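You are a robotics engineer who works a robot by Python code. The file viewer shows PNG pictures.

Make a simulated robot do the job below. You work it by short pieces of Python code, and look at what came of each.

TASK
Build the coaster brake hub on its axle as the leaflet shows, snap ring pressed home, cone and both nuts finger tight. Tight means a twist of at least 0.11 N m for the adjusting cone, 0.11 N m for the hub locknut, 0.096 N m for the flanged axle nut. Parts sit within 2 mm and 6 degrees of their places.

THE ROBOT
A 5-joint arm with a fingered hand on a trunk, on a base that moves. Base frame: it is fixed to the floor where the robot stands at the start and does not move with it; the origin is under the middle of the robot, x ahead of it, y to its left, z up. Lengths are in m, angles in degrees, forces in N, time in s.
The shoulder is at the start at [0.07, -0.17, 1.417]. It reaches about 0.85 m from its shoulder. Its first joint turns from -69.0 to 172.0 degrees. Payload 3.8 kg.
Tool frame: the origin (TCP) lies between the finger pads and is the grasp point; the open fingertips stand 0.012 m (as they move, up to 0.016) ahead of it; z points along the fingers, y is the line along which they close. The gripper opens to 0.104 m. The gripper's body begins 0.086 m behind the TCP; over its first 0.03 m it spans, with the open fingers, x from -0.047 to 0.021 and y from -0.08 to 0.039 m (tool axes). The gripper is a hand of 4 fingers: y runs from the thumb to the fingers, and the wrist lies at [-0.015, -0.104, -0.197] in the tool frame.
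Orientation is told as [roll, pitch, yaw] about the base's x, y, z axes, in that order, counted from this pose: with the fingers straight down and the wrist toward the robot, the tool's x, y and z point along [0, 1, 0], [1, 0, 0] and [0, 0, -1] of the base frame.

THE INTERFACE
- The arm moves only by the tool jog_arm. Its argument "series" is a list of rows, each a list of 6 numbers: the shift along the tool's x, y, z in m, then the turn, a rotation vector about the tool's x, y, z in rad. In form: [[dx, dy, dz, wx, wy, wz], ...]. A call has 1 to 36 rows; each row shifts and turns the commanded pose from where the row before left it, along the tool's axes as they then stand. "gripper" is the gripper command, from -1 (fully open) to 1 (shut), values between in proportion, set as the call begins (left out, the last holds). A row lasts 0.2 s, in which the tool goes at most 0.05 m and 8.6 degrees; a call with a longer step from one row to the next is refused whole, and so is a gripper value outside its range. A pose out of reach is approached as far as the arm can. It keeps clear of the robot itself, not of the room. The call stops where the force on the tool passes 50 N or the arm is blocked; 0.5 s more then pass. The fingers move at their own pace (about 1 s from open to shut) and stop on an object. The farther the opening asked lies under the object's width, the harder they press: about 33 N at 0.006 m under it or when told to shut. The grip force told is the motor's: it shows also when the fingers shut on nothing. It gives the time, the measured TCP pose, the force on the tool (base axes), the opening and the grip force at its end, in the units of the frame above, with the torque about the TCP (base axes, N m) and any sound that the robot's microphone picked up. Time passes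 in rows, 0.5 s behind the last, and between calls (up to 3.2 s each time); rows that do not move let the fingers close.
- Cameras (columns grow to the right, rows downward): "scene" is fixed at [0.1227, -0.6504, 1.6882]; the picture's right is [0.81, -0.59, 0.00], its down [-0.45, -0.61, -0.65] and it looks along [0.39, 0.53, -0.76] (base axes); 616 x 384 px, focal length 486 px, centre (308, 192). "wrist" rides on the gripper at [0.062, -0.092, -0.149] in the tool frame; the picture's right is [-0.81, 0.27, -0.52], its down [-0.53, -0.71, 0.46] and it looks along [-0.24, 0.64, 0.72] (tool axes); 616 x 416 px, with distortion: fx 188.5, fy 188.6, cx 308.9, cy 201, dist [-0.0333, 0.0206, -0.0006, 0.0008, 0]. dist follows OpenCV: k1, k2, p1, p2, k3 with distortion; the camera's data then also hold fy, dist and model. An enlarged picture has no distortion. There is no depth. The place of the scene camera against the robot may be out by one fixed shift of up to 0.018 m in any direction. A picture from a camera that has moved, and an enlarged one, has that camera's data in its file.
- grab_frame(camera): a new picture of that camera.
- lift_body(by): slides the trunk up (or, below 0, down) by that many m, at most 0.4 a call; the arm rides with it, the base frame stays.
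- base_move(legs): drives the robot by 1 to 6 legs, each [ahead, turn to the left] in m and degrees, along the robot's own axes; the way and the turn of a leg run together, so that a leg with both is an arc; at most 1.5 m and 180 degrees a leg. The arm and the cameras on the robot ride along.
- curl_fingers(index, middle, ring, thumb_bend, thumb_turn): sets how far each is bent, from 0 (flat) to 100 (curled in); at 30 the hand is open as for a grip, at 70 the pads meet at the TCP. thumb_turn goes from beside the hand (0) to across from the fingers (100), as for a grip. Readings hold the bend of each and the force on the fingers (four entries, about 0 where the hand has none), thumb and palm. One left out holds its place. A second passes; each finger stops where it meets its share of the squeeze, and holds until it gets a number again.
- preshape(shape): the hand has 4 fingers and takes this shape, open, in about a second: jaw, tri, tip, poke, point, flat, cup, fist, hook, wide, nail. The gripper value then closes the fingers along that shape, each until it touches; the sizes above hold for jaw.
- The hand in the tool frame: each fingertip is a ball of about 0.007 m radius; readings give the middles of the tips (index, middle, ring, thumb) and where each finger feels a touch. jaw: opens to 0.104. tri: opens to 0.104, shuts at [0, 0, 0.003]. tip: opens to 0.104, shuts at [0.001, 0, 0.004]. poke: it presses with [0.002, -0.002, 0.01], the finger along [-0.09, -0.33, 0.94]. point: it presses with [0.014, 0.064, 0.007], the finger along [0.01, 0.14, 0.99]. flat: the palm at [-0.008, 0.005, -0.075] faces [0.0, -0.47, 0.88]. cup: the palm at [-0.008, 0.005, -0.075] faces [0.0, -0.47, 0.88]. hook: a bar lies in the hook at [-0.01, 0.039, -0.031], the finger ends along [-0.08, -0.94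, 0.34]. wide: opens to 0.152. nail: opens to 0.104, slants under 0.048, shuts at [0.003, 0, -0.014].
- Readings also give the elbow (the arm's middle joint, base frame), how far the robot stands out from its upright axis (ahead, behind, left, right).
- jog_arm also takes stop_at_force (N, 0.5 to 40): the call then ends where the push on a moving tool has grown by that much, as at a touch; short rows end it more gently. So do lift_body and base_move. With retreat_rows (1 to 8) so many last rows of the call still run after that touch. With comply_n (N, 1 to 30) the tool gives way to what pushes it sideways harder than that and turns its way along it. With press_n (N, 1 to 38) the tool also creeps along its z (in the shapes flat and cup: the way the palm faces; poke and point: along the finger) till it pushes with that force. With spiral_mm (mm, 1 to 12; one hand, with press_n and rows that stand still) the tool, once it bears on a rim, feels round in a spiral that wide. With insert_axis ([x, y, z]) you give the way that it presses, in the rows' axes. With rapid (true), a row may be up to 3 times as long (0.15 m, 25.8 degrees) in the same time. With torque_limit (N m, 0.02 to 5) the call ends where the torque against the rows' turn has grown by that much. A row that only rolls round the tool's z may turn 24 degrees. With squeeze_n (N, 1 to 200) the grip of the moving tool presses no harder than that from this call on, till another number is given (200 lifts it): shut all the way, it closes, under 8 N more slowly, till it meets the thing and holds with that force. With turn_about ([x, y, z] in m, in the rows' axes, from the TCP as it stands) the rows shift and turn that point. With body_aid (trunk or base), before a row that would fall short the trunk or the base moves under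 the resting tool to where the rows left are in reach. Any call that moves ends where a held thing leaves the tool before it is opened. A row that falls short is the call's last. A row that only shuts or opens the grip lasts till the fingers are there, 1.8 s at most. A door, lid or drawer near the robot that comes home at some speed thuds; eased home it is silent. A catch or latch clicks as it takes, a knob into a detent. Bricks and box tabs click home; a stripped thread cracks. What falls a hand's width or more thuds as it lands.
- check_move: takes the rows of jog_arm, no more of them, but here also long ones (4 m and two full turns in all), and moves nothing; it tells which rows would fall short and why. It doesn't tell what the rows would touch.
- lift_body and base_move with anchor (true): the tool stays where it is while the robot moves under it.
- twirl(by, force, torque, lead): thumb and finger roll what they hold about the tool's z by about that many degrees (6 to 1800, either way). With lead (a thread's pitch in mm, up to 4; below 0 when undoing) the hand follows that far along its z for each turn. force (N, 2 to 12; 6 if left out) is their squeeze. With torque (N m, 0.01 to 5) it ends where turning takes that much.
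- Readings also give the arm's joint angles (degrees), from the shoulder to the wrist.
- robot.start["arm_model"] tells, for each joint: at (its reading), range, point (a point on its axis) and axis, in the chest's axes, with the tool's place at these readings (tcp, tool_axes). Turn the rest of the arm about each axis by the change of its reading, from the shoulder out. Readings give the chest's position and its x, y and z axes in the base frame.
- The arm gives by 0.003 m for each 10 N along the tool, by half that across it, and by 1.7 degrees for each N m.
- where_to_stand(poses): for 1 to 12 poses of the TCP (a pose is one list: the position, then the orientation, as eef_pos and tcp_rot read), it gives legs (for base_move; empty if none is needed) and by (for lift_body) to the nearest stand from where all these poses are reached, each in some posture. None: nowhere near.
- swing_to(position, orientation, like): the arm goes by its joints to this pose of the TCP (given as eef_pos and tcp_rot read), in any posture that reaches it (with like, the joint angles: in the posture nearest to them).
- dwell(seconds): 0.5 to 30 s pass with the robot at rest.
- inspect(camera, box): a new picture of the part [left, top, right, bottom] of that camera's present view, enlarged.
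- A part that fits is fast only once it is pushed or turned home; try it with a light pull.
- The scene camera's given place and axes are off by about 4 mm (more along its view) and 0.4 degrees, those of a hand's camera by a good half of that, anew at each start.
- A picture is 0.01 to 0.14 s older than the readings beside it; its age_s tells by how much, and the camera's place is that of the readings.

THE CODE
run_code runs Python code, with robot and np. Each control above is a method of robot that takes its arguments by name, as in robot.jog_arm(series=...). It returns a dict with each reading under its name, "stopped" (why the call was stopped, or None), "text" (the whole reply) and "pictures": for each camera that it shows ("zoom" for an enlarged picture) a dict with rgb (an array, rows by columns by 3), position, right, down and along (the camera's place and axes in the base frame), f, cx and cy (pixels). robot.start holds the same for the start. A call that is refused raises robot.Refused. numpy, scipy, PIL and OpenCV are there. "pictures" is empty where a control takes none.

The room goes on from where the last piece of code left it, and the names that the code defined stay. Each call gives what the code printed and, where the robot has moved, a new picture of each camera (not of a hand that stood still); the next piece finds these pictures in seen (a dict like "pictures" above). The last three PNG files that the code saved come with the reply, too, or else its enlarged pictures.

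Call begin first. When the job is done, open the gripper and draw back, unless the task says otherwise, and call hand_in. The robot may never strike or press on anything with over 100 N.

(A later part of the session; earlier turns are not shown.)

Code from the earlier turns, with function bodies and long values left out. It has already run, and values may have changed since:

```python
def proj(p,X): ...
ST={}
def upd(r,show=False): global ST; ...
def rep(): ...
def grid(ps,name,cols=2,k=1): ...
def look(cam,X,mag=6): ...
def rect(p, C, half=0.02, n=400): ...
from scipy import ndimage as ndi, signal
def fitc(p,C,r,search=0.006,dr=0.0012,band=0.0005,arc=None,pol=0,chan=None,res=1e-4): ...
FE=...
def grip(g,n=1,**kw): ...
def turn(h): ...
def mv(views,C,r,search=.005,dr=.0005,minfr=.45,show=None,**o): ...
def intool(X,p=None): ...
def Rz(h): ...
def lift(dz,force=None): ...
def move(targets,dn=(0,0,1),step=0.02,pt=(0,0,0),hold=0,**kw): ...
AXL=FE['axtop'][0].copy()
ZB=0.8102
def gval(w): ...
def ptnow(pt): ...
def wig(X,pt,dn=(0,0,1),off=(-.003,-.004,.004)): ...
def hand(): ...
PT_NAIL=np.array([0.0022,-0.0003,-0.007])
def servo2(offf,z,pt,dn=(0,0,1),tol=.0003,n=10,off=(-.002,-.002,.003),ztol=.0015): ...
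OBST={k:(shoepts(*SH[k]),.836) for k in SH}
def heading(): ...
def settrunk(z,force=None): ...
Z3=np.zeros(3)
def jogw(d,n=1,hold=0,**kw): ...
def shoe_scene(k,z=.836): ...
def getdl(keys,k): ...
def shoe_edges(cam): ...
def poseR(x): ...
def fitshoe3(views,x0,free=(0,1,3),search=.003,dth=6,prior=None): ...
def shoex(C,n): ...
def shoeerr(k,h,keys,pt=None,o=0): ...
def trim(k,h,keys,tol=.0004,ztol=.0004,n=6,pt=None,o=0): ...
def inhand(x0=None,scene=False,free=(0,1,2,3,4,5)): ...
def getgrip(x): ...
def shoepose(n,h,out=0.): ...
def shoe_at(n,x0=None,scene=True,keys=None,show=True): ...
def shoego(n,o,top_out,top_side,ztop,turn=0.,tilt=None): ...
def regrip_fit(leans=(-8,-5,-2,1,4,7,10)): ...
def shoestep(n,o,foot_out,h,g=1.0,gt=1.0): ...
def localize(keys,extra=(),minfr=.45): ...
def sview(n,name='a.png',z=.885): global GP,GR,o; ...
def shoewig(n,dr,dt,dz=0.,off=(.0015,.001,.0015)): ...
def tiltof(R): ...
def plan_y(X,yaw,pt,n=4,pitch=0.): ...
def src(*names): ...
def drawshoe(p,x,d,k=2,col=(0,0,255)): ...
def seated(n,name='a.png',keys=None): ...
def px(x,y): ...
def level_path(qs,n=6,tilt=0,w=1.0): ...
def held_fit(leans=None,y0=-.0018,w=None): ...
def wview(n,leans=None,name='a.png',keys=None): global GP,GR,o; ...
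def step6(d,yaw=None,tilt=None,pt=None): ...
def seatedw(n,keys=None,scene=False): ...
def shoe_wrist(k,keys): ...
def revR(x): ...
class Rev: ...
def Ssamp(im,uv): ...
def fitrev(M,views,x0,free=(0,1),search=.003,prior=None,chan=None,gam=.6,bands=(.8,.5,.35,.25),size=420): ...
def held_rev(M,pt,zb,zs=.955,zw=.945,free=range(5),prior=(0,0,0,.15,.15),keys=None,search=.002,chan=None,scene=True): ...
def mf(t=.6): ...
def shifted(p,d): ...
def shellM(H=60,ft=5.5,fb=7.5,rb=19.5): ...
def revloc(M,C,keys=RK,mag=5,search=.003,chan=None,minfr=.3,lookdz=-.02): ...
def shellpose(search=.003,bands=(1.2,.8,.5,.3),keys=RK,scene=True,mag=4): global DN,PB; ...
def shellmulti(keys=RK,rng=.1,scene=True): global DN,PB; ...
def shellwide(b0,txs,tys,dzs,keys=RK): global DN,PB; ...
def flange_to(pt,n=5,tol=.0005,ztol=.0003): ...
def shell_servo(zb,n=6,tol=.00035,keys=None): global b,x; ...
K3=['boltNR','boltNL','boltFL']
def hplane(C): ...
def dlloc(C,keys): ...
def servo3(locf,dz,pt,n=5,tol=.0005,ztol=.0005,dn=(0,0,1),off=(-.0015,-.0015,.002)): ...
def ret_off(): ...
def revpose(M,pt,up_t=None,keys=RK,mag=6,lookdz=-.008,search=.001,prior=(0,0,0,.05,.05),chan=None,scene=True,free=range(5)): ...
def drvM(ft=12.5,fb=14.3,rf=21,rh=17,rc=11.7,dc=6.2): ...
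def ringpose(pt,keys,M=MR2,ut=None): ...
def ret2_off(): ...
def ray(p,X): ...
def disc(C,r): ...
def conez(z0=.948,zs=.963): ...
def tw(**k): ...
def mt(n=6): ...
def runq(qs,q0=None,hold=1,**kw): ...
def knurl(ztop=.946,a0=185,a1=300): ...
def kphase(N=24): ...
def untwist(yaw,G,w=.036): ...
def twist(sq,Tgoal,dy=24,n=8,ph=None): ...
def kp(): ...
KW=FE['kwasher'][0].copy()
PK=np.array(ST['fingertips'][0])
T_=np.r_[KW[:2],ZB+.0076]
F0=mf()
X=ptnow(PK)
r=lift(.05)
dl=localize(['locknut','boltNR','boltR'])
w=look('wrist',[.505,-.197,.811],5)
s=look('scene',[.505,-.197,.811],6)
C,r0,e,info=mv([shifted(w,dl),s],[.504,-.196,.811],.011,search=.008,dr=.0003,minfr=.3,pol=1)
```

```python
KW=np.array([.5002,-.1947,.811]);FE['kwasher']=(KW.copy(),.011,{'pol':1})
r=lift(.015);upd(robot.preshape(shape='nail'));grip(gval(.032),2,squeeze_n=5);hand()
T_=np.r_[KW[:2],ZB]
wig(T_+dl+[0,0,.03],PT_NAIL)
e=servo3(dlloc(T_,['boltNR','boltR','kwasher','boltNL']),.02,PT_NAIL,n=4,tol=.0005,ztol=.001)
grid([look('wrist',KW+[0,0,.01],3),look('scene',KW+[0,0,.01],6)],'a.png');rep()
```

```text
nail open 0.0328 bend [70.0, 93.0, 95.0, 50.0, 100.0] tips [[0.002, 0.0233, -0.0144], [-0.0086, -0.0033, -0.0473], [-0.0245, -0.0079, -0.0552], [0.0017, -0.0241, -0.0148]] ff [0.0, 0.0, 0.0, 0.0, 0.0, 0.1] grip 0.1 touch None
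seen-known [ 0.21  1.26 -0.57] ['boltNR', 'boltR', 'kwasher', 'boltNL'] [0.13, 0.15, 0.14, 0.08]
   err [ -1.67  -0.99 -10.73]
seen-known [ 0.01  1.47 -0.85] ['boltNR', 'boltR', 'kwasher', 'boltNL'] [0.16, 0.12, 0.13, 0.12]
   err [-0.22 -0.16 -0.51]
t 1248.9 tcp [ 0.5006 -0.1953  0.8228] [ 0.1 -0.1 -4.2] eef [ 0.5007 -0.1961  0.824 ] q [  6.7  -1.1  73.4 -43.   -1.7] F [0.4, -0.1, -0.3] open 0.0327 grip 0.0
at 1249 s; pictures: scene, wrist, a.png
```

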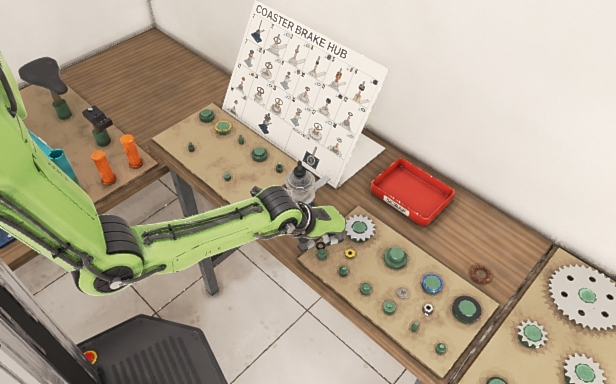

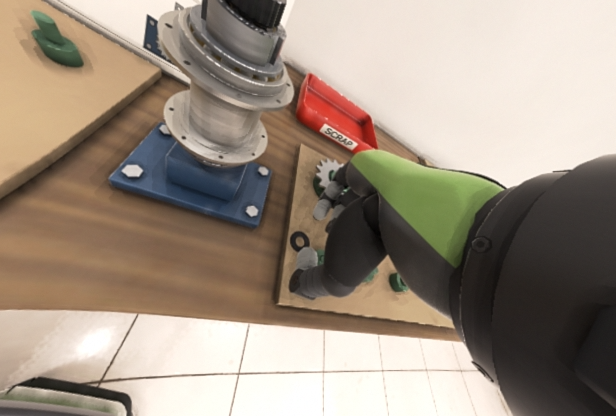

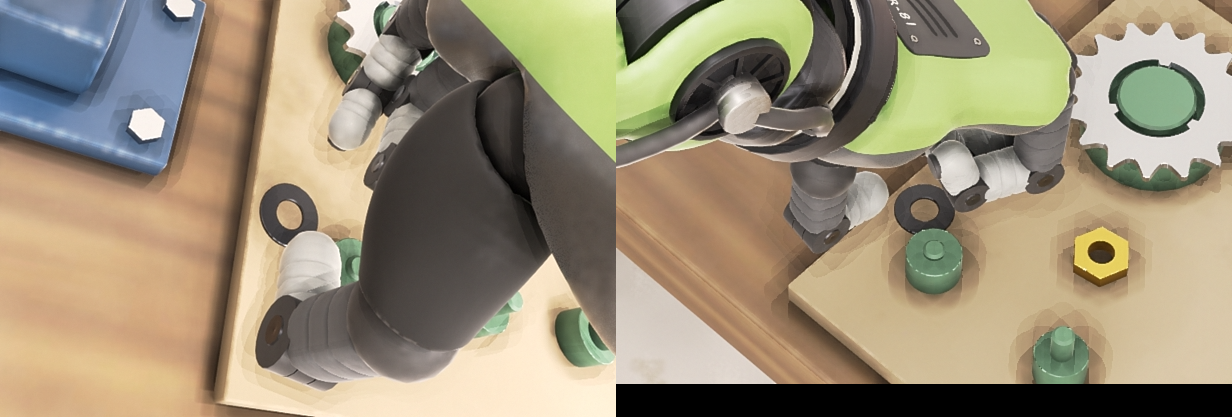

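```python
r=lift(-.025,2.5);print(r['stopped'],ptnow(PT_NAIL));hand()
dl=localize(['boltNR','boltR','kwasher','boltNL']);print('washer in tool',(intool(KW+dl)*1e3).round(1))
grid([look('wrist',KW,5),look('scene',KW,6)],'a.png')
```

```text
the force on the tool changed by as much as was asked; the commanded pose is now the measured one [ 0.5017 -0.1951  0.8095]
nail open 0.0326 bend [70.0, 93.0, 95.0, 50.0, 100.0] tips [[0.002, 0.0233, -0.0144], [-0.0086, -0.0033, -0.0473], [-0.0245, -0.0079, -0.0552], [0.0017, -0.0241, -0.0148]] ff [0.7, 0.1, 0.0, 0.1, 0.0, 0.0] grip 0.0 touch [[0.0061, 0.0189, -0.0066], None, None, None]
seen-known [ 0.44 -0.31  0.31] ['boltNR', 'boltR', 'kwasher', 'boltNL'] [0.17, 0.19, 0.38, 0.16]
washer in tool [ 2.2 -1.4 -8.8]
at 1251 s; pictures: scene, wrist, a.png
```

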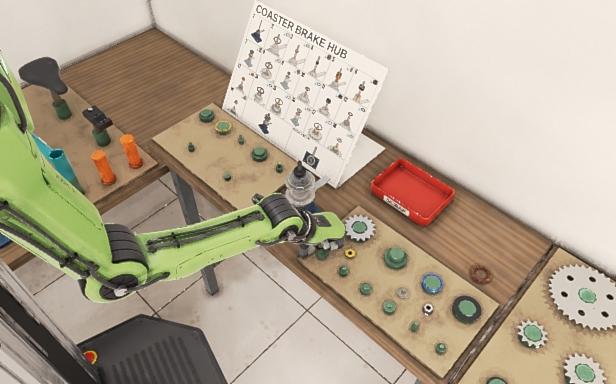

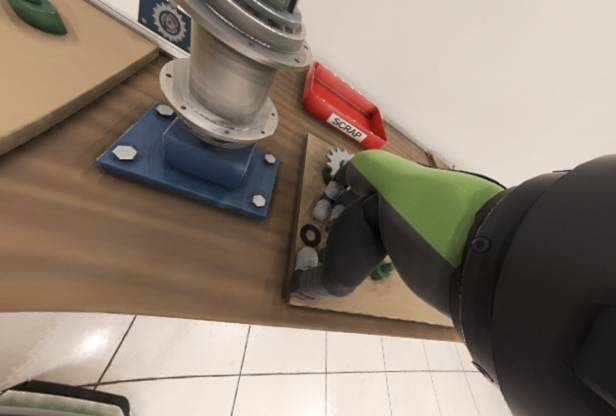

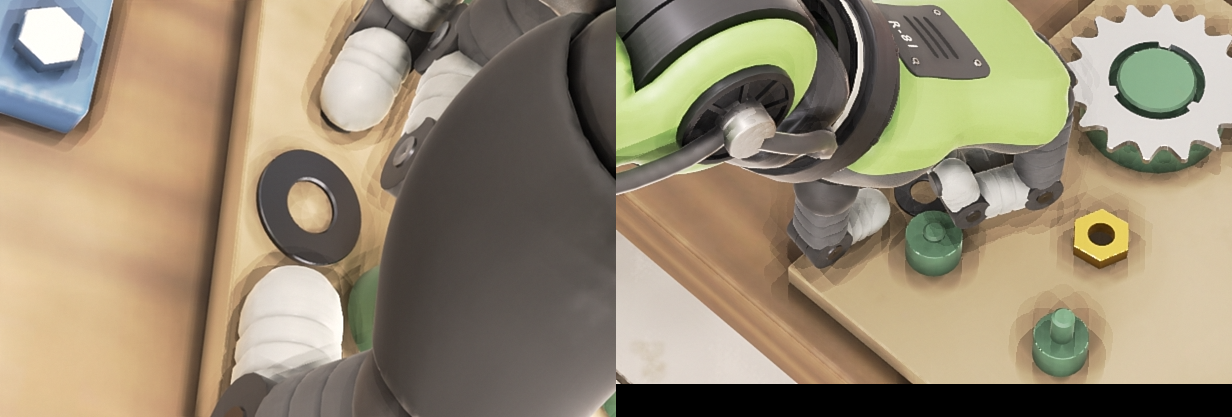

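```python
r=upd(robot.jog_arm(series=[[0]*6]*4,press_n=3));hand();print(r['ft_force'])
r=upd(robot.jog_arm(series=[[0]*6]*3,gripper=1,squeeze_n=5,press_n=3));hand()
r=lift(.008);hand();r=lift(.03);hand()
MKW=Rev([(5.1,.6),(11,.6),(11,-.6),(5.1,-.6)],use=range(4),sil=[])
x,pt_,ut=revpose(MKW,np.array([.0015,-.0015,-.008]),None,keys=['boltNR','boltR','boltNL'],lookdz=0,search=.003)
grid([revpose.V[0][0],revpose.V[1][0]]+fitrev.vis,'a.png')
```

```text
nail open 0.0323 bend [70.0, 93.0, 95.0, 50.0, 100.0] tips [[0.002, 0.0233, -0.0144], [-0.0086, -0.0033, -0.0473], [-0.0245, -0.0079, -0.0552], [0.0017, -0.0241, -0.0148]] ff [2.9, 0.0, 0.1, 0.0, 0.1, 0.0] grip 0.0 touch [[0.0058, 0.0194, -0.0068], None, None, None]
[-0.5, 0.1, 2.4]
nail open 0.0165 bend [73.0, 96.0, 99.0, 50.0, 100.0] tips [[0.0026, 0.0153, -0.014], [-0.0081, -0.0032, -0.0527], [-0.025, -0.0068, -0.0616], [0.0031, -0.0168, -0.0152]] ff [7.3, 0.1, 0.0, 0.0, 7.1, 0.0] grip 4.6 touch [[0.0013, 0.0107, -0.0086], None, None, [0.0013, -0.0118, -0.0064]]
nail open 0.0155 bend [73.0, 100.0, 100.0, 50.0, 100.0] tips [[0.0026, 0.0153, -0.014], [-0.0091, -0.0025, -0.0571], [-0.0248, -0.0057, -0.0635], [0.0036, -0.0166, -0.0131]] ff [5.1, 0.1, 0.0, 0.0, 5.0, 0.0] grip 4.7 touch [[0.0002, 0.0098, -0.0077], None, None, [0.0007, -0.0121, -0.006]]
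nail open 0.0155 bend [73.0, 100.0, 100.0, 50.0, 100.0] tips [[0.0026, 0.0153, -0.014], [-0.0091, -0.0025, -0.0571], [-0.0248, -0.0057, -0.0635], [0.0036, -0.0166, -0.0131]] ff [5.0, 0.1, 0.0, 0.1, 5.0, 0.1] grip 5.2 touch [[-0.0002, 0.0106, -0.0087], None, None, [0.0013, -0.0127, -0.0064]]
seen-known [ 1.05  0.33 -1.39] ['boltNR', 'boltR', 'boltNL'] [0.12, 0.06, 0.06]
   fit [0.71, 0.3] at [ 0.4992 -0.1946  0.8472] tilt [ 0.2 -1.3] in tool [ 2.6 -2.3 -8. ] up [-0.3 -1.2]
at 1256 s; pictures: scene, wrist, a.png
```

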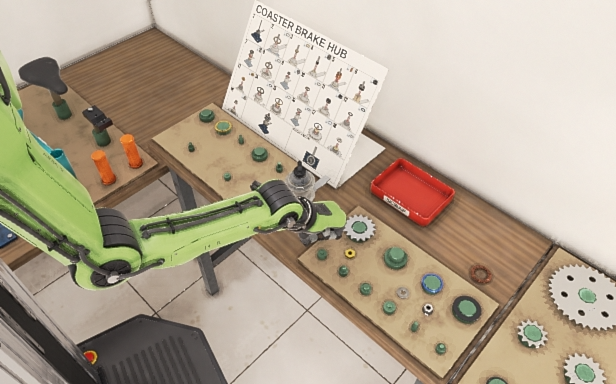

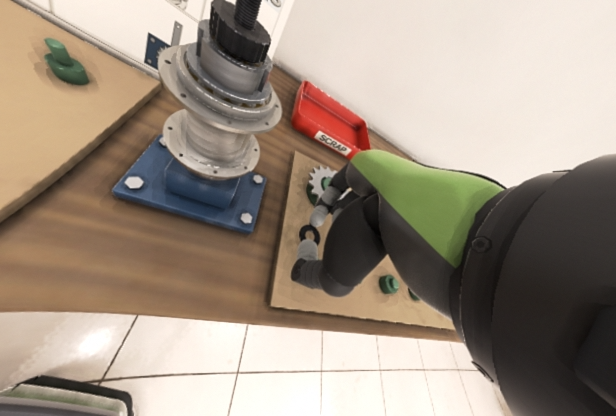

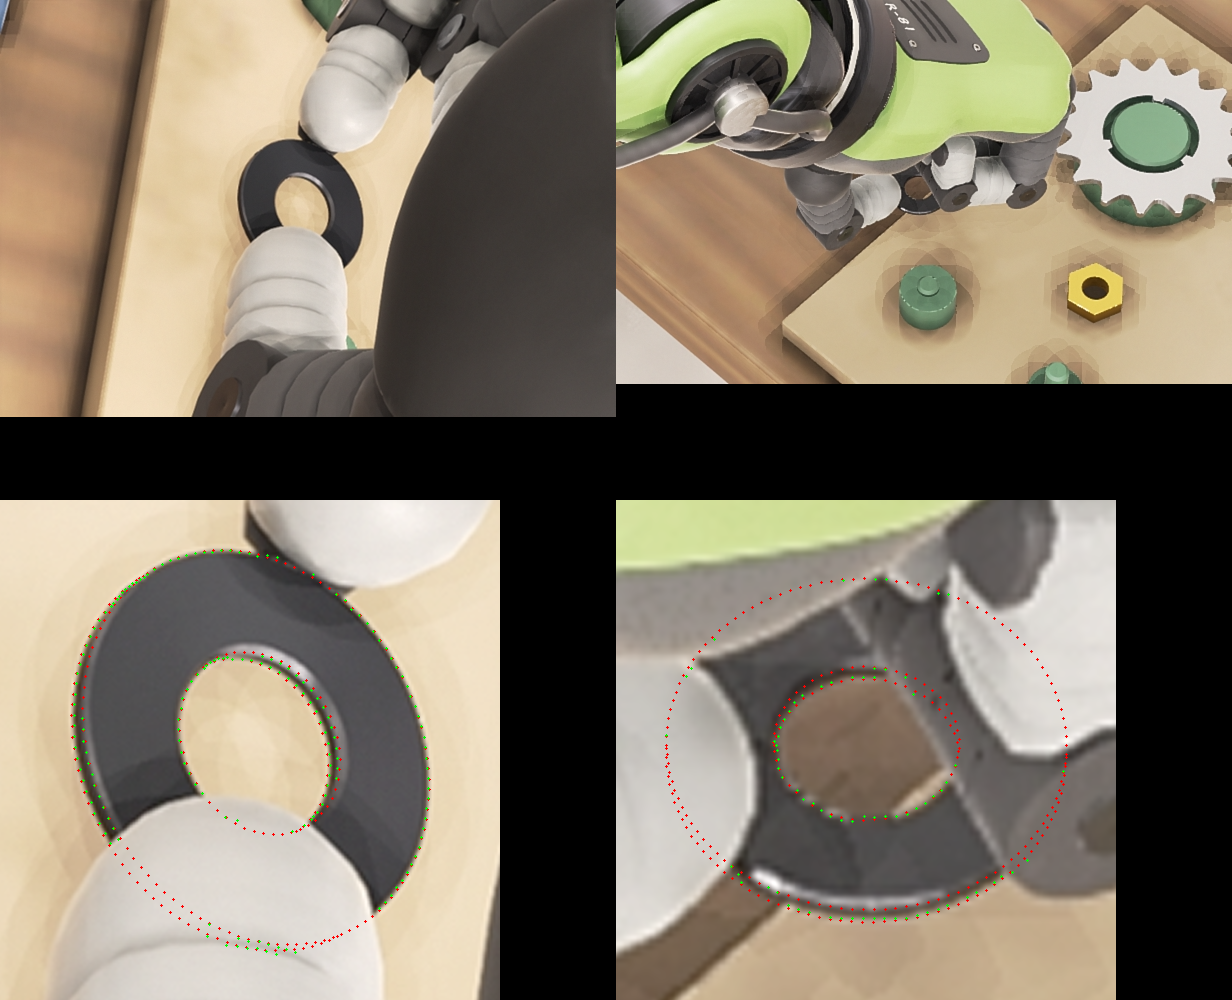

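```python
del FE['kwasher']
PW=np.array([.0026,-.0023,-.008])
def carry(pt,z=1.0,zh=.985):
    r=settrunk(1.45)
    if r and r['stopped']: print(r['stopped']);return False
    X=ptnow(pt);r=move([[X[0],X[1],z]],pt=pt)
    Xn=Rz(heading()-7.3)@np.r_[AXL[:2],z];r=move([Xn],pt=pt)
    turn(7.3);r=move([[AXL[0],AXL[1],zh]],pt=pt,hold=1);rep();hand();return True
carry(PW,1.005,.984)
f=held_rev(MKW,PW,-.0006,zs=.957,zw=None,keys=K3,prior=(0,0,0,.25,.25));print(f()*1e3);PW=f.st['pt'].copy()
o=servo2(f,.976,PW,tol=.0003,n=8)
grid(f.vis+[f.V[0][0],f.V[1][0]],'a.png')
```

```text
chest [ 0.0001 -0.003   1.4499] heading 7.21 [0.0014, -0.0032, 7.2]
t 1260.9 tcp [ 0.5227 -0.0933  0.9755] [0.1 0.1 6.9] eef [ 0.5221 -0.0931  0.9753] q [  4.1   0.1 103.9 -71.1   0.3] F [0.1, -0.9, 0.1] open 0.0159 grip 3.0 
nail open 0.0159 bend [73.0, 98.0, 99.0, 50.0, 100.0] tips [[0.0032, 0.0156, -0.0138], [-0.0088, -0.004, -0.0535], [-0.0257, -0.0064, -0.0611], [0.0019, -0.0171, -0.0141]] ff [3.8, 0.0, 0.0, 0.0, 3.8, 0.0] grip 3.0 touch [[-0.0012, 0.0098, -0.008], None, None, [-0.0009, -0.0117, -0.007]]
seen-known [ 0.17  0.6  -1.44] ['boltNR', 'boltNL', 'boltFL'] [0.15, 0.11, 0.08]
    [np.float64(0.28), 9.7] fit [0.51, 0.41] in tool [ 2.4 -2.4 -7.9] tilt [-0.2 -3.9] top z 0.9849 bottom z 0.9843 [-1.4678 -1.0212  0.    ]
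seen-known [ 0.16  0.61 -1.39] ['boltNR', 'boltNL', 'boltFL'] [0.15, 0.11, 0.07]
    [np.float64(0.28), 9.7] fit [0.53, 0.42] in tool [ 2.4 -2.4 -8. ] tilt [-0.2 -3.9] top z 0.9849 bottom z 0.9843   off [-1.49 -1.01] z 0.9834
seen-known [ 0.88 -0.49 -1.43] ['boltNR', 'boltNL', 'boltFL'] [0.18, 0.15, 0.07]
    [np.float64(-0.02), 9.1] fit [0.67, 0.33] in tool [ 2.1 -1.6 -7.5] tilt [-1.5  1.1] top z 0.9767 bottom z 0.9761   off [ 1.3 -0.2] z 0.9757
seen-known [ 1.37  0.37 -0.94] ['boltNR', 'boltNL', 'boltFL'] [0.14, 0.19, 0.13]
    [np.float64(0.03), 9.1] fit [0.68, 0.37] in tool [ 2.2 -1.8 -7.8] tilt [-0.5  0.4] top z 0.9764 bottom z 0.9758   off [-0.83  0.19] z 0.9755
seen-known [ 1.25  0.09 -0.93] ['boltNR', 'boltNL', 'boltFL'] [0.11, 0.1, 0.01]
    [np.float64(0.03), 9.1] fit [0.64, 0.39] in tool [ 2.8 -2.  -7.8] tilt [-0.9  0.2] top z 0.9768 bottom z 0.9762   off [-0.28  0.8 ] z 0.976
seen-known [ 1.39  0.09 -0.77] ['boltNR', 'boltNL', 'boltFL'] [0.07, 0.09, 0.03]
    [np.float64(-0.02), 9.1] fit [0.65, 0.34] in tool [ 2.9 -2.1 -7.9] tilt [-0.1  0.1] top z 0.9782 bottom z 0.9776   off [-0.47  0.32] z 0.9774
seen-known [ 1.48 -0.01 -0.66] ['boltNR', 'boltNL', 'boltFL'] [0.15, 0.14, 0.07]
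    [np.float64(0.03), 9.1] fit [0.64, 0.36] in tool [ 2.9 -1.9 -7.8] tilt [-0.7  0.4] top z 0.9766 bottom z 0.976   off [-0.23  0.27] z 0.9761
seen-known [ 0.72 -0.36 -1.08] ['boltNR', 'boltNL', 'boltFL'] [0.14, 0.09, 0.09]
    [np.float64(0.03), 9.1] fit [0.63, 0.38] in tool [ 2.2 -2.1 -7.8] tilt [-1.9  0.4] top z 0.977 bottom z 0.9764   off [ 0.07 -0.17] z 0.976
at 1266 s; pictures: scene, wrist, a.png
```

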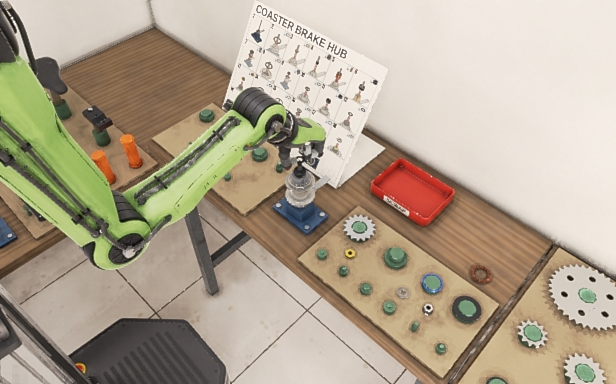

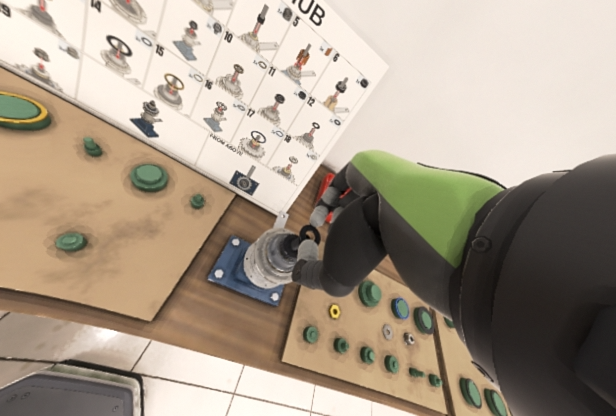

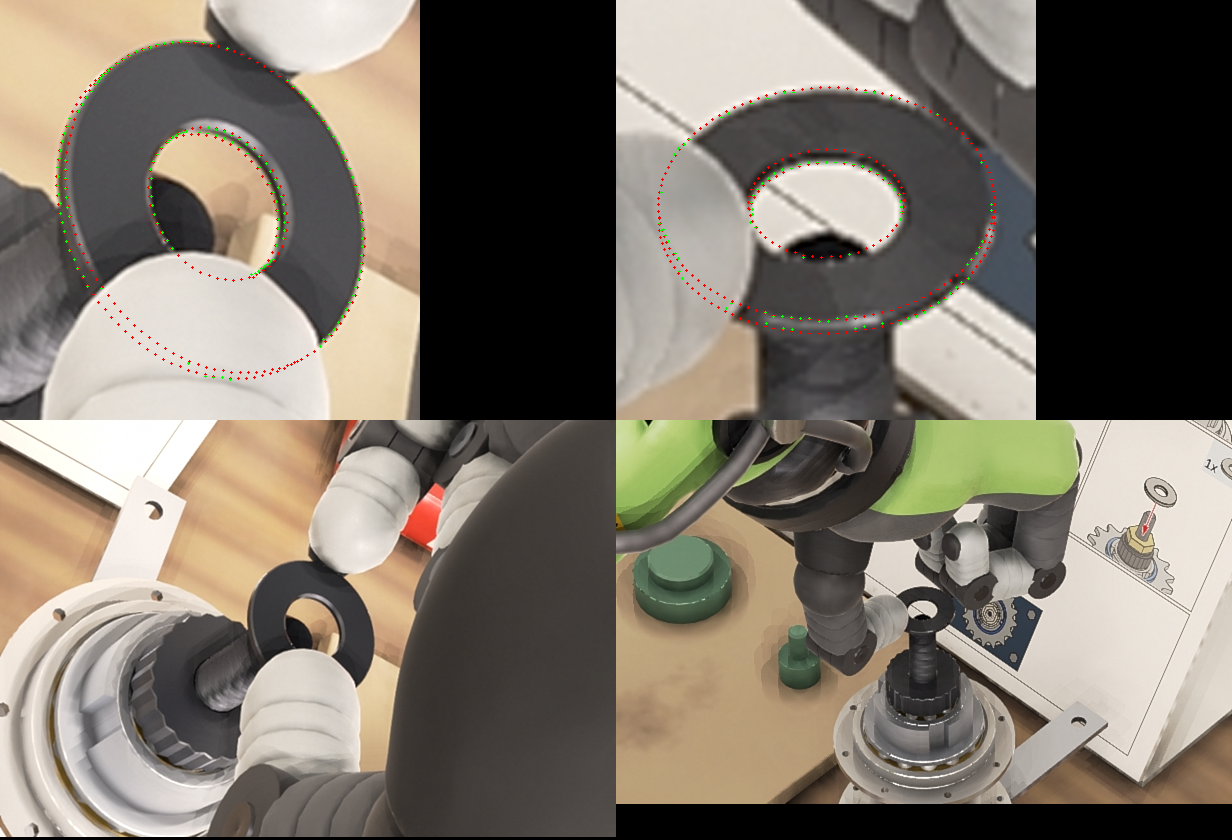

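```python
r=lift(-.012,2.5);print(r['stopped']);hand()
f=held_rev(MKW,f.st['pt'],-.0006,zs=None,zw=None,keys=K3,prior=(0,0,0,.25,.25));o=f();print(o*1e3)
if not r['stopped'] and f.x[2]<.968:
    r=lift(.9475-f.x[2],2.5);print(r['stopped']);hand();print(f()*1e3)
grid(f.vis+[f.V[0][0],f.V[1][0]],'a.png')
```

```text
None
nail open 0.0159 bend [73.0, 97.0, 99.0, 50.0, 100.0] tips [[0.0033, 0.0142, -0.0148], [-0.0085, -0.0038, -0.0527], [-0.0257, -0.0064, -0.0611], [0.0016, -0.0179, -0.014]] ff [3.5, 0.0, 0.0, 0.0, 3.8, 0.0] grip 3.3 touch [[0.0, 0.0087, -0.0073], None, None, [0.0003, -0.0131, -0.0067]]
seen-known [ 1.    0.66 -1.79] ['boltNR', 'boltNL', 'boltFL'] [0.05, 0.06, 0.01]
    [] fit [0.42, 0.46] in tool [ 2.2 -2.2 -8.1] tilt [1.4 1.2] top z 0.9654 bottom z 0.9648 [ 0.0683 -0.6302 -0.    ]
None
nail open 0.0153 bend [73.0, 97.0, 99.0, 50.0, 100.0] tips [[0.0033, 0.0142, -0.0148], [-0.0085, -0.0038, -0.0527], [-0.0257, -0.0064, -0.0611], [0.003, -0.0176, -0.0134]] ff [3.5, 0.0, 0.0, 0.0, 4.0, 0.1] grip 2.8 touch [[0.0021, 0.0092, -0.007], None, None, [0.0019, -0.0123, -0.007]]
seen-known [ 0.31  0.02 -1.05] ['boltNR', 'boltNL', 'boltFL'] [0.18, 0.12, 0.12]
    [] fit [0.48, 0.49] in tool [ 2.8 -2.2 -7.9] tilt [-0.6 -1.5] top z 0.9476 bottom z 0.947 [ 0.4935  0.3424 -0.    ]
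at 1269 s; pictures: scene, wrist, a.png
```

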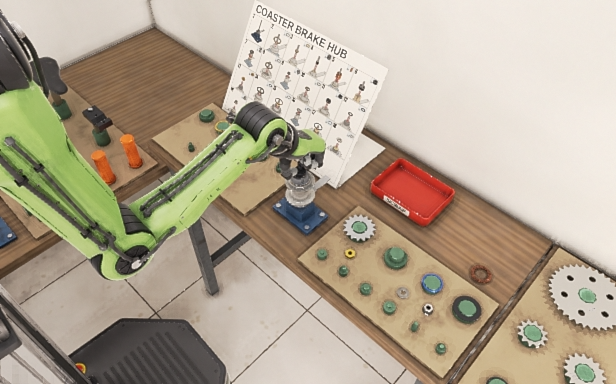

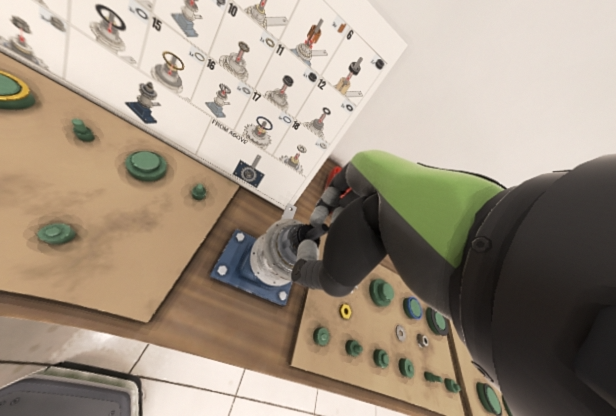

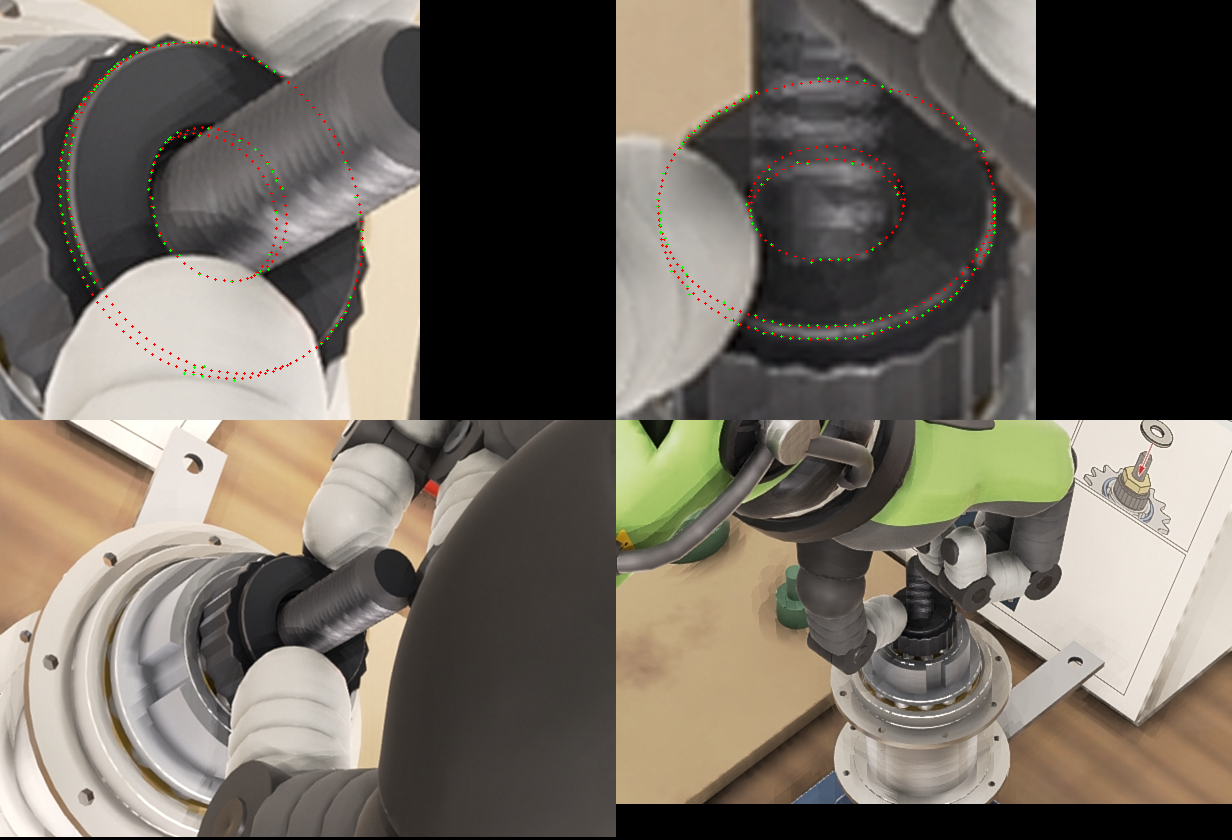

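```python
r=lift(-.0005,2.5);r=grip(gval(.028),2);hand()
r=lift(.055,3);print(r['stopped'])
dl=localize(K3);C=np.r_[AXL[:2],.9468];V=[(look('wrist',C,6),dl),(look('scene',C),Z3)]
x=fitrev(MKW,V,np.r_[C,0,0],free=range(5),search=.001,prior=(0,0,0,.1,.1));print(fitrev.fr,x[:3]-[AXL[0],AXL[1],0],np.degrees(x[3:]))
grid([V[0][0],V[1][0]]+fitrev.vis,'a.png')
```

```text
nail open 0.0277 bend [71.0, 92.0, 95.0, 50.0, 100.0] tips [[0.0025, 0.0217, -0.0143], [-0.0089, -0.0037, -0.046], [-0.0248, -0.0066, -0.0557], [0.0023, -0.0217, -0.015]] ff [0.0, 0.0, 0.0, 0.0, 0.1, 0.0] grip 0.1 touch None
None
seen-known [-0.19 -0.04 -1.44] ['boltNR', 'boltNL', 'boltFL'] [0.22, 0.13, 0.13]
[0.53, 0.41] [0.0007 0.0003 0.9467] [ 0.1864 -3.3503]
at 1275 s; pictures: scene, wrist, a.png
```

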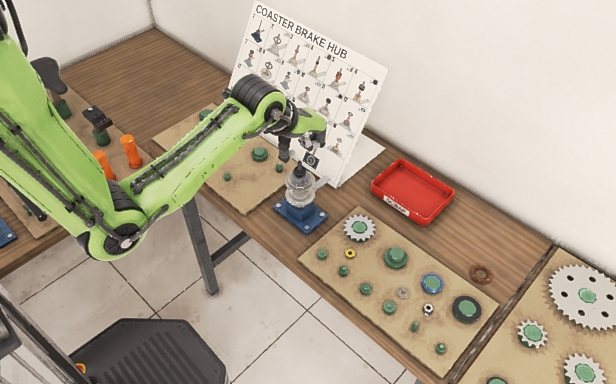

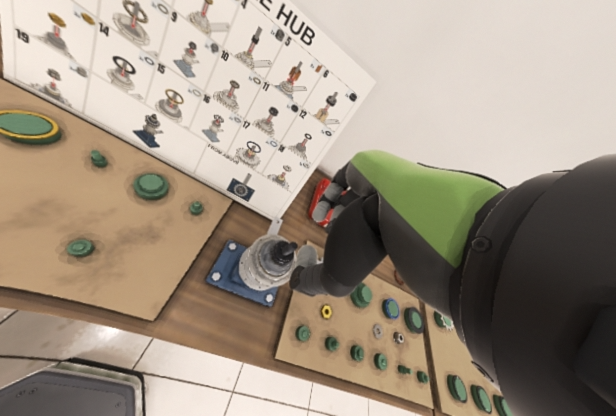

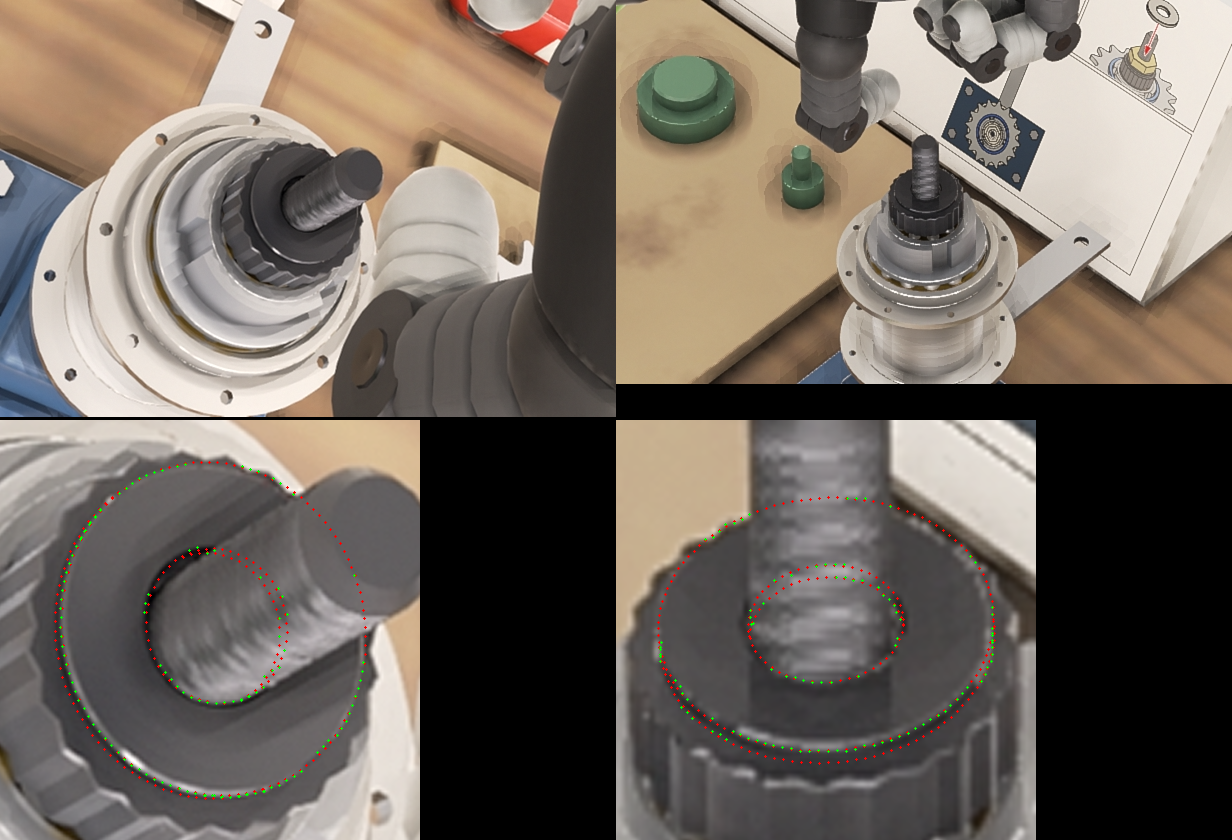

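```python
LN=FE['locknut'][0].copy()
r=lift(.015);upd(robot.preshape(shape='poke'));hand();PK=np.array(ST['fingertips'][0])
turn(hplane([.52,-.247]));move([np.r_[LN[:2],1.0]],pt=PK)
settrunk(1.38,5);move([LN+[0,0,.05]],pt=PK,hold=1)
KL=['boltNR','boltR','boltNL','locknut']
dl=localize(KL);T_=LN+[0,0,.0057];PK=np.array(ST['fingertips'][0]);print(PK)
wig(T_+dl+[0,0,.012],PK)
e=servo3(dlloc(T_,['boltNR','boltR','boltNL']),.012,PK,n=2,tol=.001,ztol=.001)
F0=mf();r=lift(-.016,2.5);print(r['stopped'],mf()-F0,ptnow(PK));hand()
grid([look('wrist',LN,5),look('scene',LN,6)],'a.png')
```

```text
poke open 0.0 bend [69.0, 92.0, 91.0, 100.0, 93.0] tips [[0.0023, 0.0045, 0.0036], [-0.0091, -0.0045, -0.044], [-0.0255, -0.0066, -0.0495], [0.0121, 0.0001, -0.0364]] ff [0.1, 0.0, 0.0, 0.1, 0.0, 0.0] grip 0.0 touch None
chest [ 0.0001 -0.0019  1.4859] heading -9.65 [-0.0019, -0.0009, -9.5]
seen-known [1.7  0.92 0.57] ['boltNR', 'boltR', 'locknut'] [0.13, 0.1, 0.07]
[0.0017 0.0008 0.0026]
seen-known [ 0.86  1.44 -0.89] ['boltNR', 'boltR'] [0.05, 0.06]
   err [-0.68 -0.64  0.34]
the force on the tool changed by as much as was asked; the commanded pose is now the measured one [-0.4   0.51  0.44] [ 0.5392 -0.246   0.8244]
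poke open 0.0 bend [71.0, 93.0, 95.0, 100.0, 100.0] tips [[0.0008, 0.0002, 0.0032], [-0.0092, -0.0035, -0.0464], [-0.0252, -0.0069, -0.0547], [0.0059, -0.0033, -0.0413]] ff [0.3, 0.0, 0.0, 0.0, 0.1, 0.0] grip 0.2 touch None
at 1292 s; pictures: scene, wrist, a.png
```

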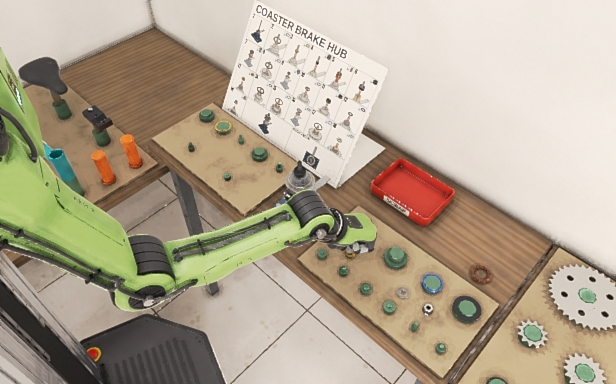

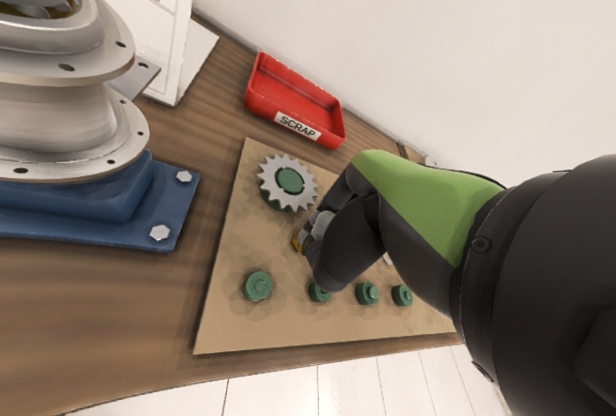

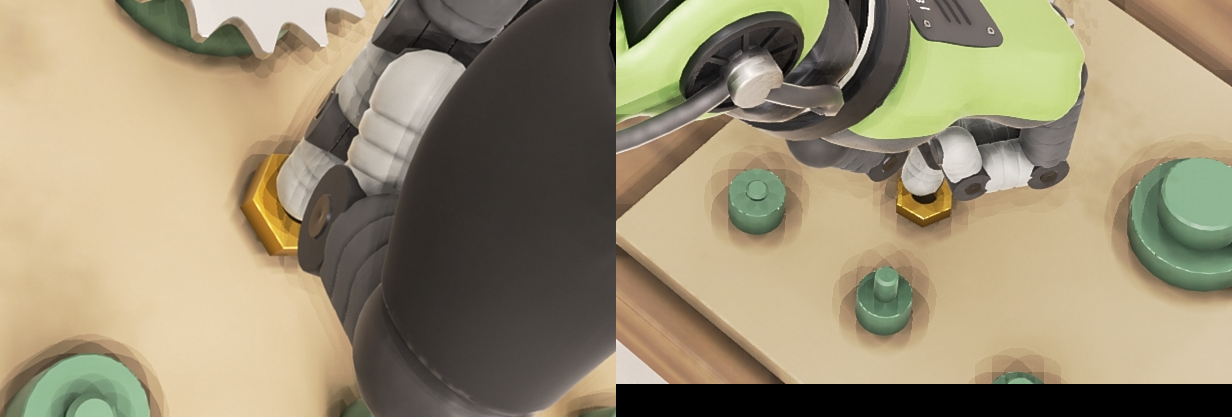

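```python
r=upd(robot.jog_arm(series=[[0]*6]*4,press_n=2))
X=ptnow(PK);r=move([X+[-.017,.0015,0]],pt=PK,step=.002,press_n=2);print(r['ft_force'],ptnow(PK)-X);hand()
r=lift(.06);upd(robot.preshape(shape='nail'));grip(gval(.031),2,squeeze_n=5)
dl=localize(['boltNR','boltR','boltNL'])
w=look('wrist',[.52,-.247,.816],6);s=look('scene',[.52,-.247,.816],6)
C,r0,e,info=mv([shifted(w,dl),s],[.521,-.247,.8161],.0048,search=.008,dr=.0003,minfr=.3,pol=1);print(C,r0,e,info)
grid([rect(shifted(w,dl),C,.02,400),rect(s,C,.02,400)],'a.png')
```

```text
[-0.5, -0.5, 0.7] [-0.0181  0.0019 -0.0009]
poke open 0.0 bend [71.0, 93.0, 95.0, 100.0, 100.0] tips [[0.0008, 0.0002, 0.0032], [-0.0092, -0.0035, -0.0464], [-0.0252, -0.0069, -0.0547], [0.0059, -0.0033, -0.0413]] ff [1.0, 0.0, 0.1, 0.1, 0.1, 0.0] grip 0.2 touch [[0.0046, 0.0055, 0.0105], None, None, None]
seen-known [-1.06  0.54 -0.34] ['boltNR', 'boltR', 'boltNL'] [0.09, 0.03, 0.08]
[ 0.5272 -0.2499  0.8072] 0.0045702751451099045 [0.73 0.73] [np.float64(0.44), np.float64(0.37)]
at 1300 s; pictures: scene, wrist, a.png
```

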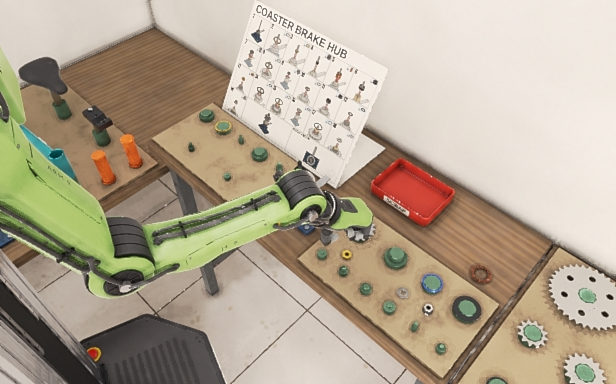

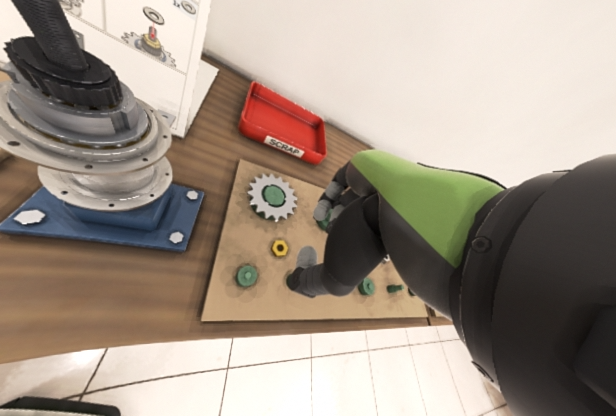

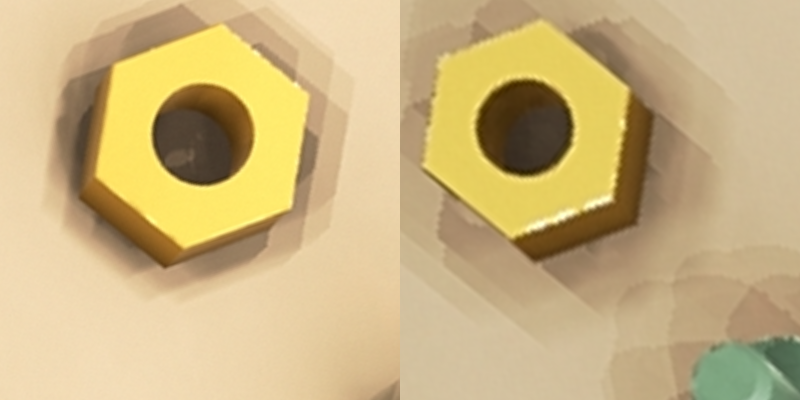

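```python
C,r0,e,info=mv([shifted(w,dl),s],[.530,-.247,.8161],.0048,search=.005,dr=.0003,minfr=.3,pol=1);print(C,r0,e,info)
LN=C.copy();LN[2]=.8161;FE['locknut']=(LN.copy(),.0048,{'pol':1})
def hexang(V,C,af=.019,chan=None,show=None):
    "azimuth (mod 60) of the flats' normals of a hexagon's top face centred at C"
    A=np.arange(0,60,.5);best=[];t=np.linspace(-.42,.42,15)*af/np.sqrt(3)
    for ap in np.arange(af/2-.0008,af/2+.00081,.0002):
        sc=np.zeros(len(A))
        for p,d in V:
            g=np.asarray(p['rgb'],np.float32)
            if chan is not None: g=(g@np.array(chan,np.float32))[...,None]*np.ones(3,np.float32)
            g=ndi.gaussian_filter(g,(1,1,0));th=np.radians(A[:,None]+60*np.arange(6)[None]);n=np.stack([np.cos(th),np.sin(th),0*th],-1)[:,:,None];e=np.stack([-np.sin(th),np.cos(th),0*th],-1)[:,:,None]
            Q=C+d+ap*n+t[None,None,:,None]*e;S=lambda X:Ssamp(g,proj(p,X.reshape(-1,3))-.5).reshape(X.shape)
            sc+=np.sqrt(np.minimum(np.linalg.norm(S(Q+.00025*n)-S(Q-.00025*n),axis=-1),80)).mean((1,2))
        best.append((sc.max(),A[sc.argmax()],ap*2,sc.max()/np.median(sc)))
    b=max(best);return round(float(b[1]),1),round(b[2]*1e3,1),round(float(b[3]),2)
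print(hexang([(w,dl),(s,Z3)],LN))
# sprocket
SP=np.array([.5925,-.218,.825]);w2=look('wrist',SP,5);s2=look('scene',SP,6)
C,r0,e,info=mv([shifted(w2,dl),s2],SP,.0178,search=.005,dr=.0008,minfr=.3,pol=1);print('sprocket',C,r0,e,info)
grid([rect(shifted(w2,dl),C,.045,600),rect(s2,C,.045,600)],'a.png')
```

```text
[ 0.5299 -0.2469  0.8167] 0.004849735764561483 [0.05 0.05] [np.float64(1.0), np.float64(1.0)]
(21.0, np.float64(19.0), 1.43)
sprocket [ 0.5952 -0.2188  0.8217] 0.01852364001415203 [0.78 0.78] [np.float64(0.9), np.float64(0.39)]
at 1300 s; pictures: a.png
```

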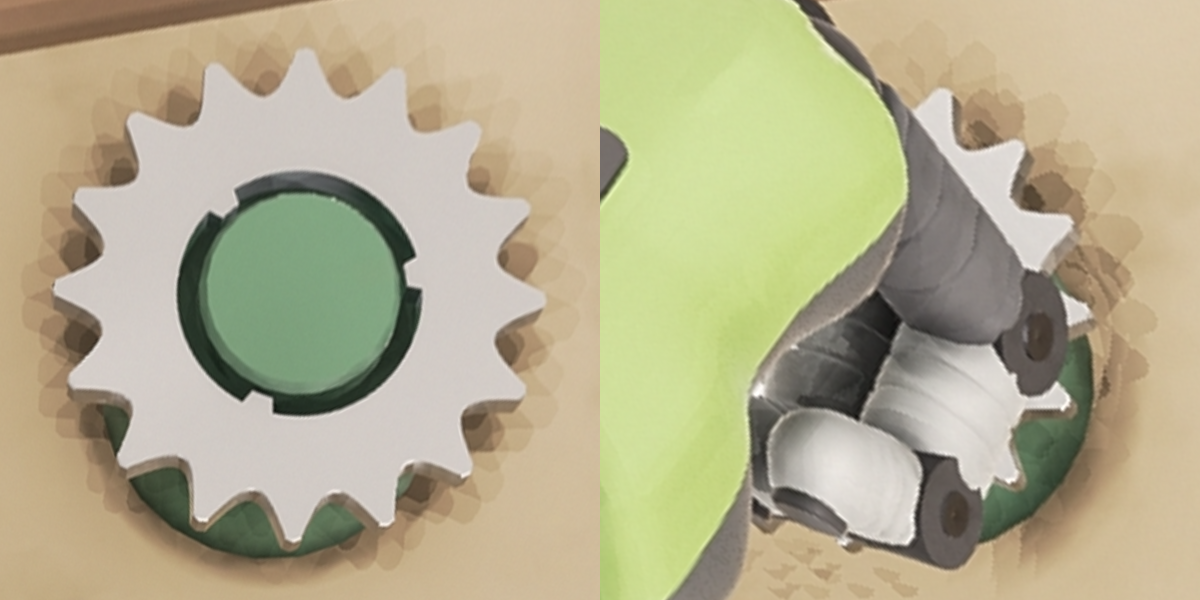

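```python
def nutpose(C0,af=.019,keys=('boltNR','boltR','boltNL'),search=.006):
    dl=localize(list(keys));w=look('wrist',C0,6);s=look('scene',C0,6)
    c,r_,e,fr=fitc(shifted(w,dl),C0,.0048,search=search,dr=.0003,pol=1);c2,r2,e2,fr2=fitc(s,C0,.0048,search=search,dr=.0003,pol=1)
    V=[v for v,q in (((w,dl),fr),((s,Z3),fr2)) if q>.6];C=np.mean([v for v,q in ((c,fr),(c2,fr2)) if q>.6],0) if V else c
    h=hexang(V or [(w,dl)],C,af);print('nut',C.round(4),c.round(4),c2.round(4),round(fr,2),round(fr2,2),'flats',h);nutpose.vis=[rect(shifted(w,dl),C,.02,400),rect(s,C,.02,400)];return C,h[0]
def push(C,az,r0,d,azm,keys=('boltNR','boltR','boltNL')):
    PK=np.array(ST['fingertips'][0]);T_=np.r_[C[:2],ZB+.0086]+r0*np.r_[np.cos(np.radians(az)),np.sin(np.radians(az)),0]
    dl=localize(list(keys));wig(T_+dl+[0,0,.02],PK);e=servo3(dlloc(T_,list(keys)),.02,PK,n=2,tol=.0008,ztol=.001)
    r=lift(-.02+e[2],2.5);print(r['stopped']);X=ptnow(PK)
    r=move([X+d*np.r_[np.cos(np.radians(azm)),np.sin(np.radians(azm)),0]],pt=PK,step=.002,hold=1);hand();lift(.055)
upd(robot.preshape(shape='poke'));mf(1.5);hand()
push(LN,-39,.0195,.0125,190)
LN,fa=nutpose(LN+[-.005,.001,0]);grid(nutpose.vis,'a.png')
```

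```text
poke open 0.0 bend [71.0, 93.0, 95.0, 100.0, 100.0] tips [[0.0026, 0.0005, 0.0042], [-0.0088, -0.0044, -0.047], [-0.0254, -0.0069, -0.0554], [0.0065, -0.0033, -0.0408]] ff [0.1, 0.1, 0.0, 0.0, 0.0, 0.0] grip 0.0 touch None
seen-known [-1.13  0.52 -0.29] ['boltNR', 'boltR', 'boltNL'] [0.08, 0.03, 0.07]
seen-known [-0.83  0.1  -0.4 ] ['boltNR', 'boltR'] [0.02, 0.01]
   err [ 0.    0.39 -0.28]
None
poke open 0.0 bend [71.0, 93.0, 95.0, 100.0, 100.0] tips [[0.0026, 0.0005, 0.0042], [-0.0088, -0.0044, -0.047], [-0.0254, -0.0069, -0.0554], [0.0065, -0.0033, -0.0408]] ff [0.0, 0.0, 0.1, 0.1, 0.1, 0.0] grip 0.0 touch None
seen-known [ 1.62  1.65 -1.12] ['boltNR', 'boltR'] [0.1, 0.08]
nut [ 0.5266 -0.2446  0.8161] [ 0.5265 -0.2447  0.8161] [ 0.5266 -0.2445  0.8161] 1.0 1.0 flats (15.5, np.float64(19.0), 1.46)
at 1308 s; pictures: scene, wrist, a.png
```

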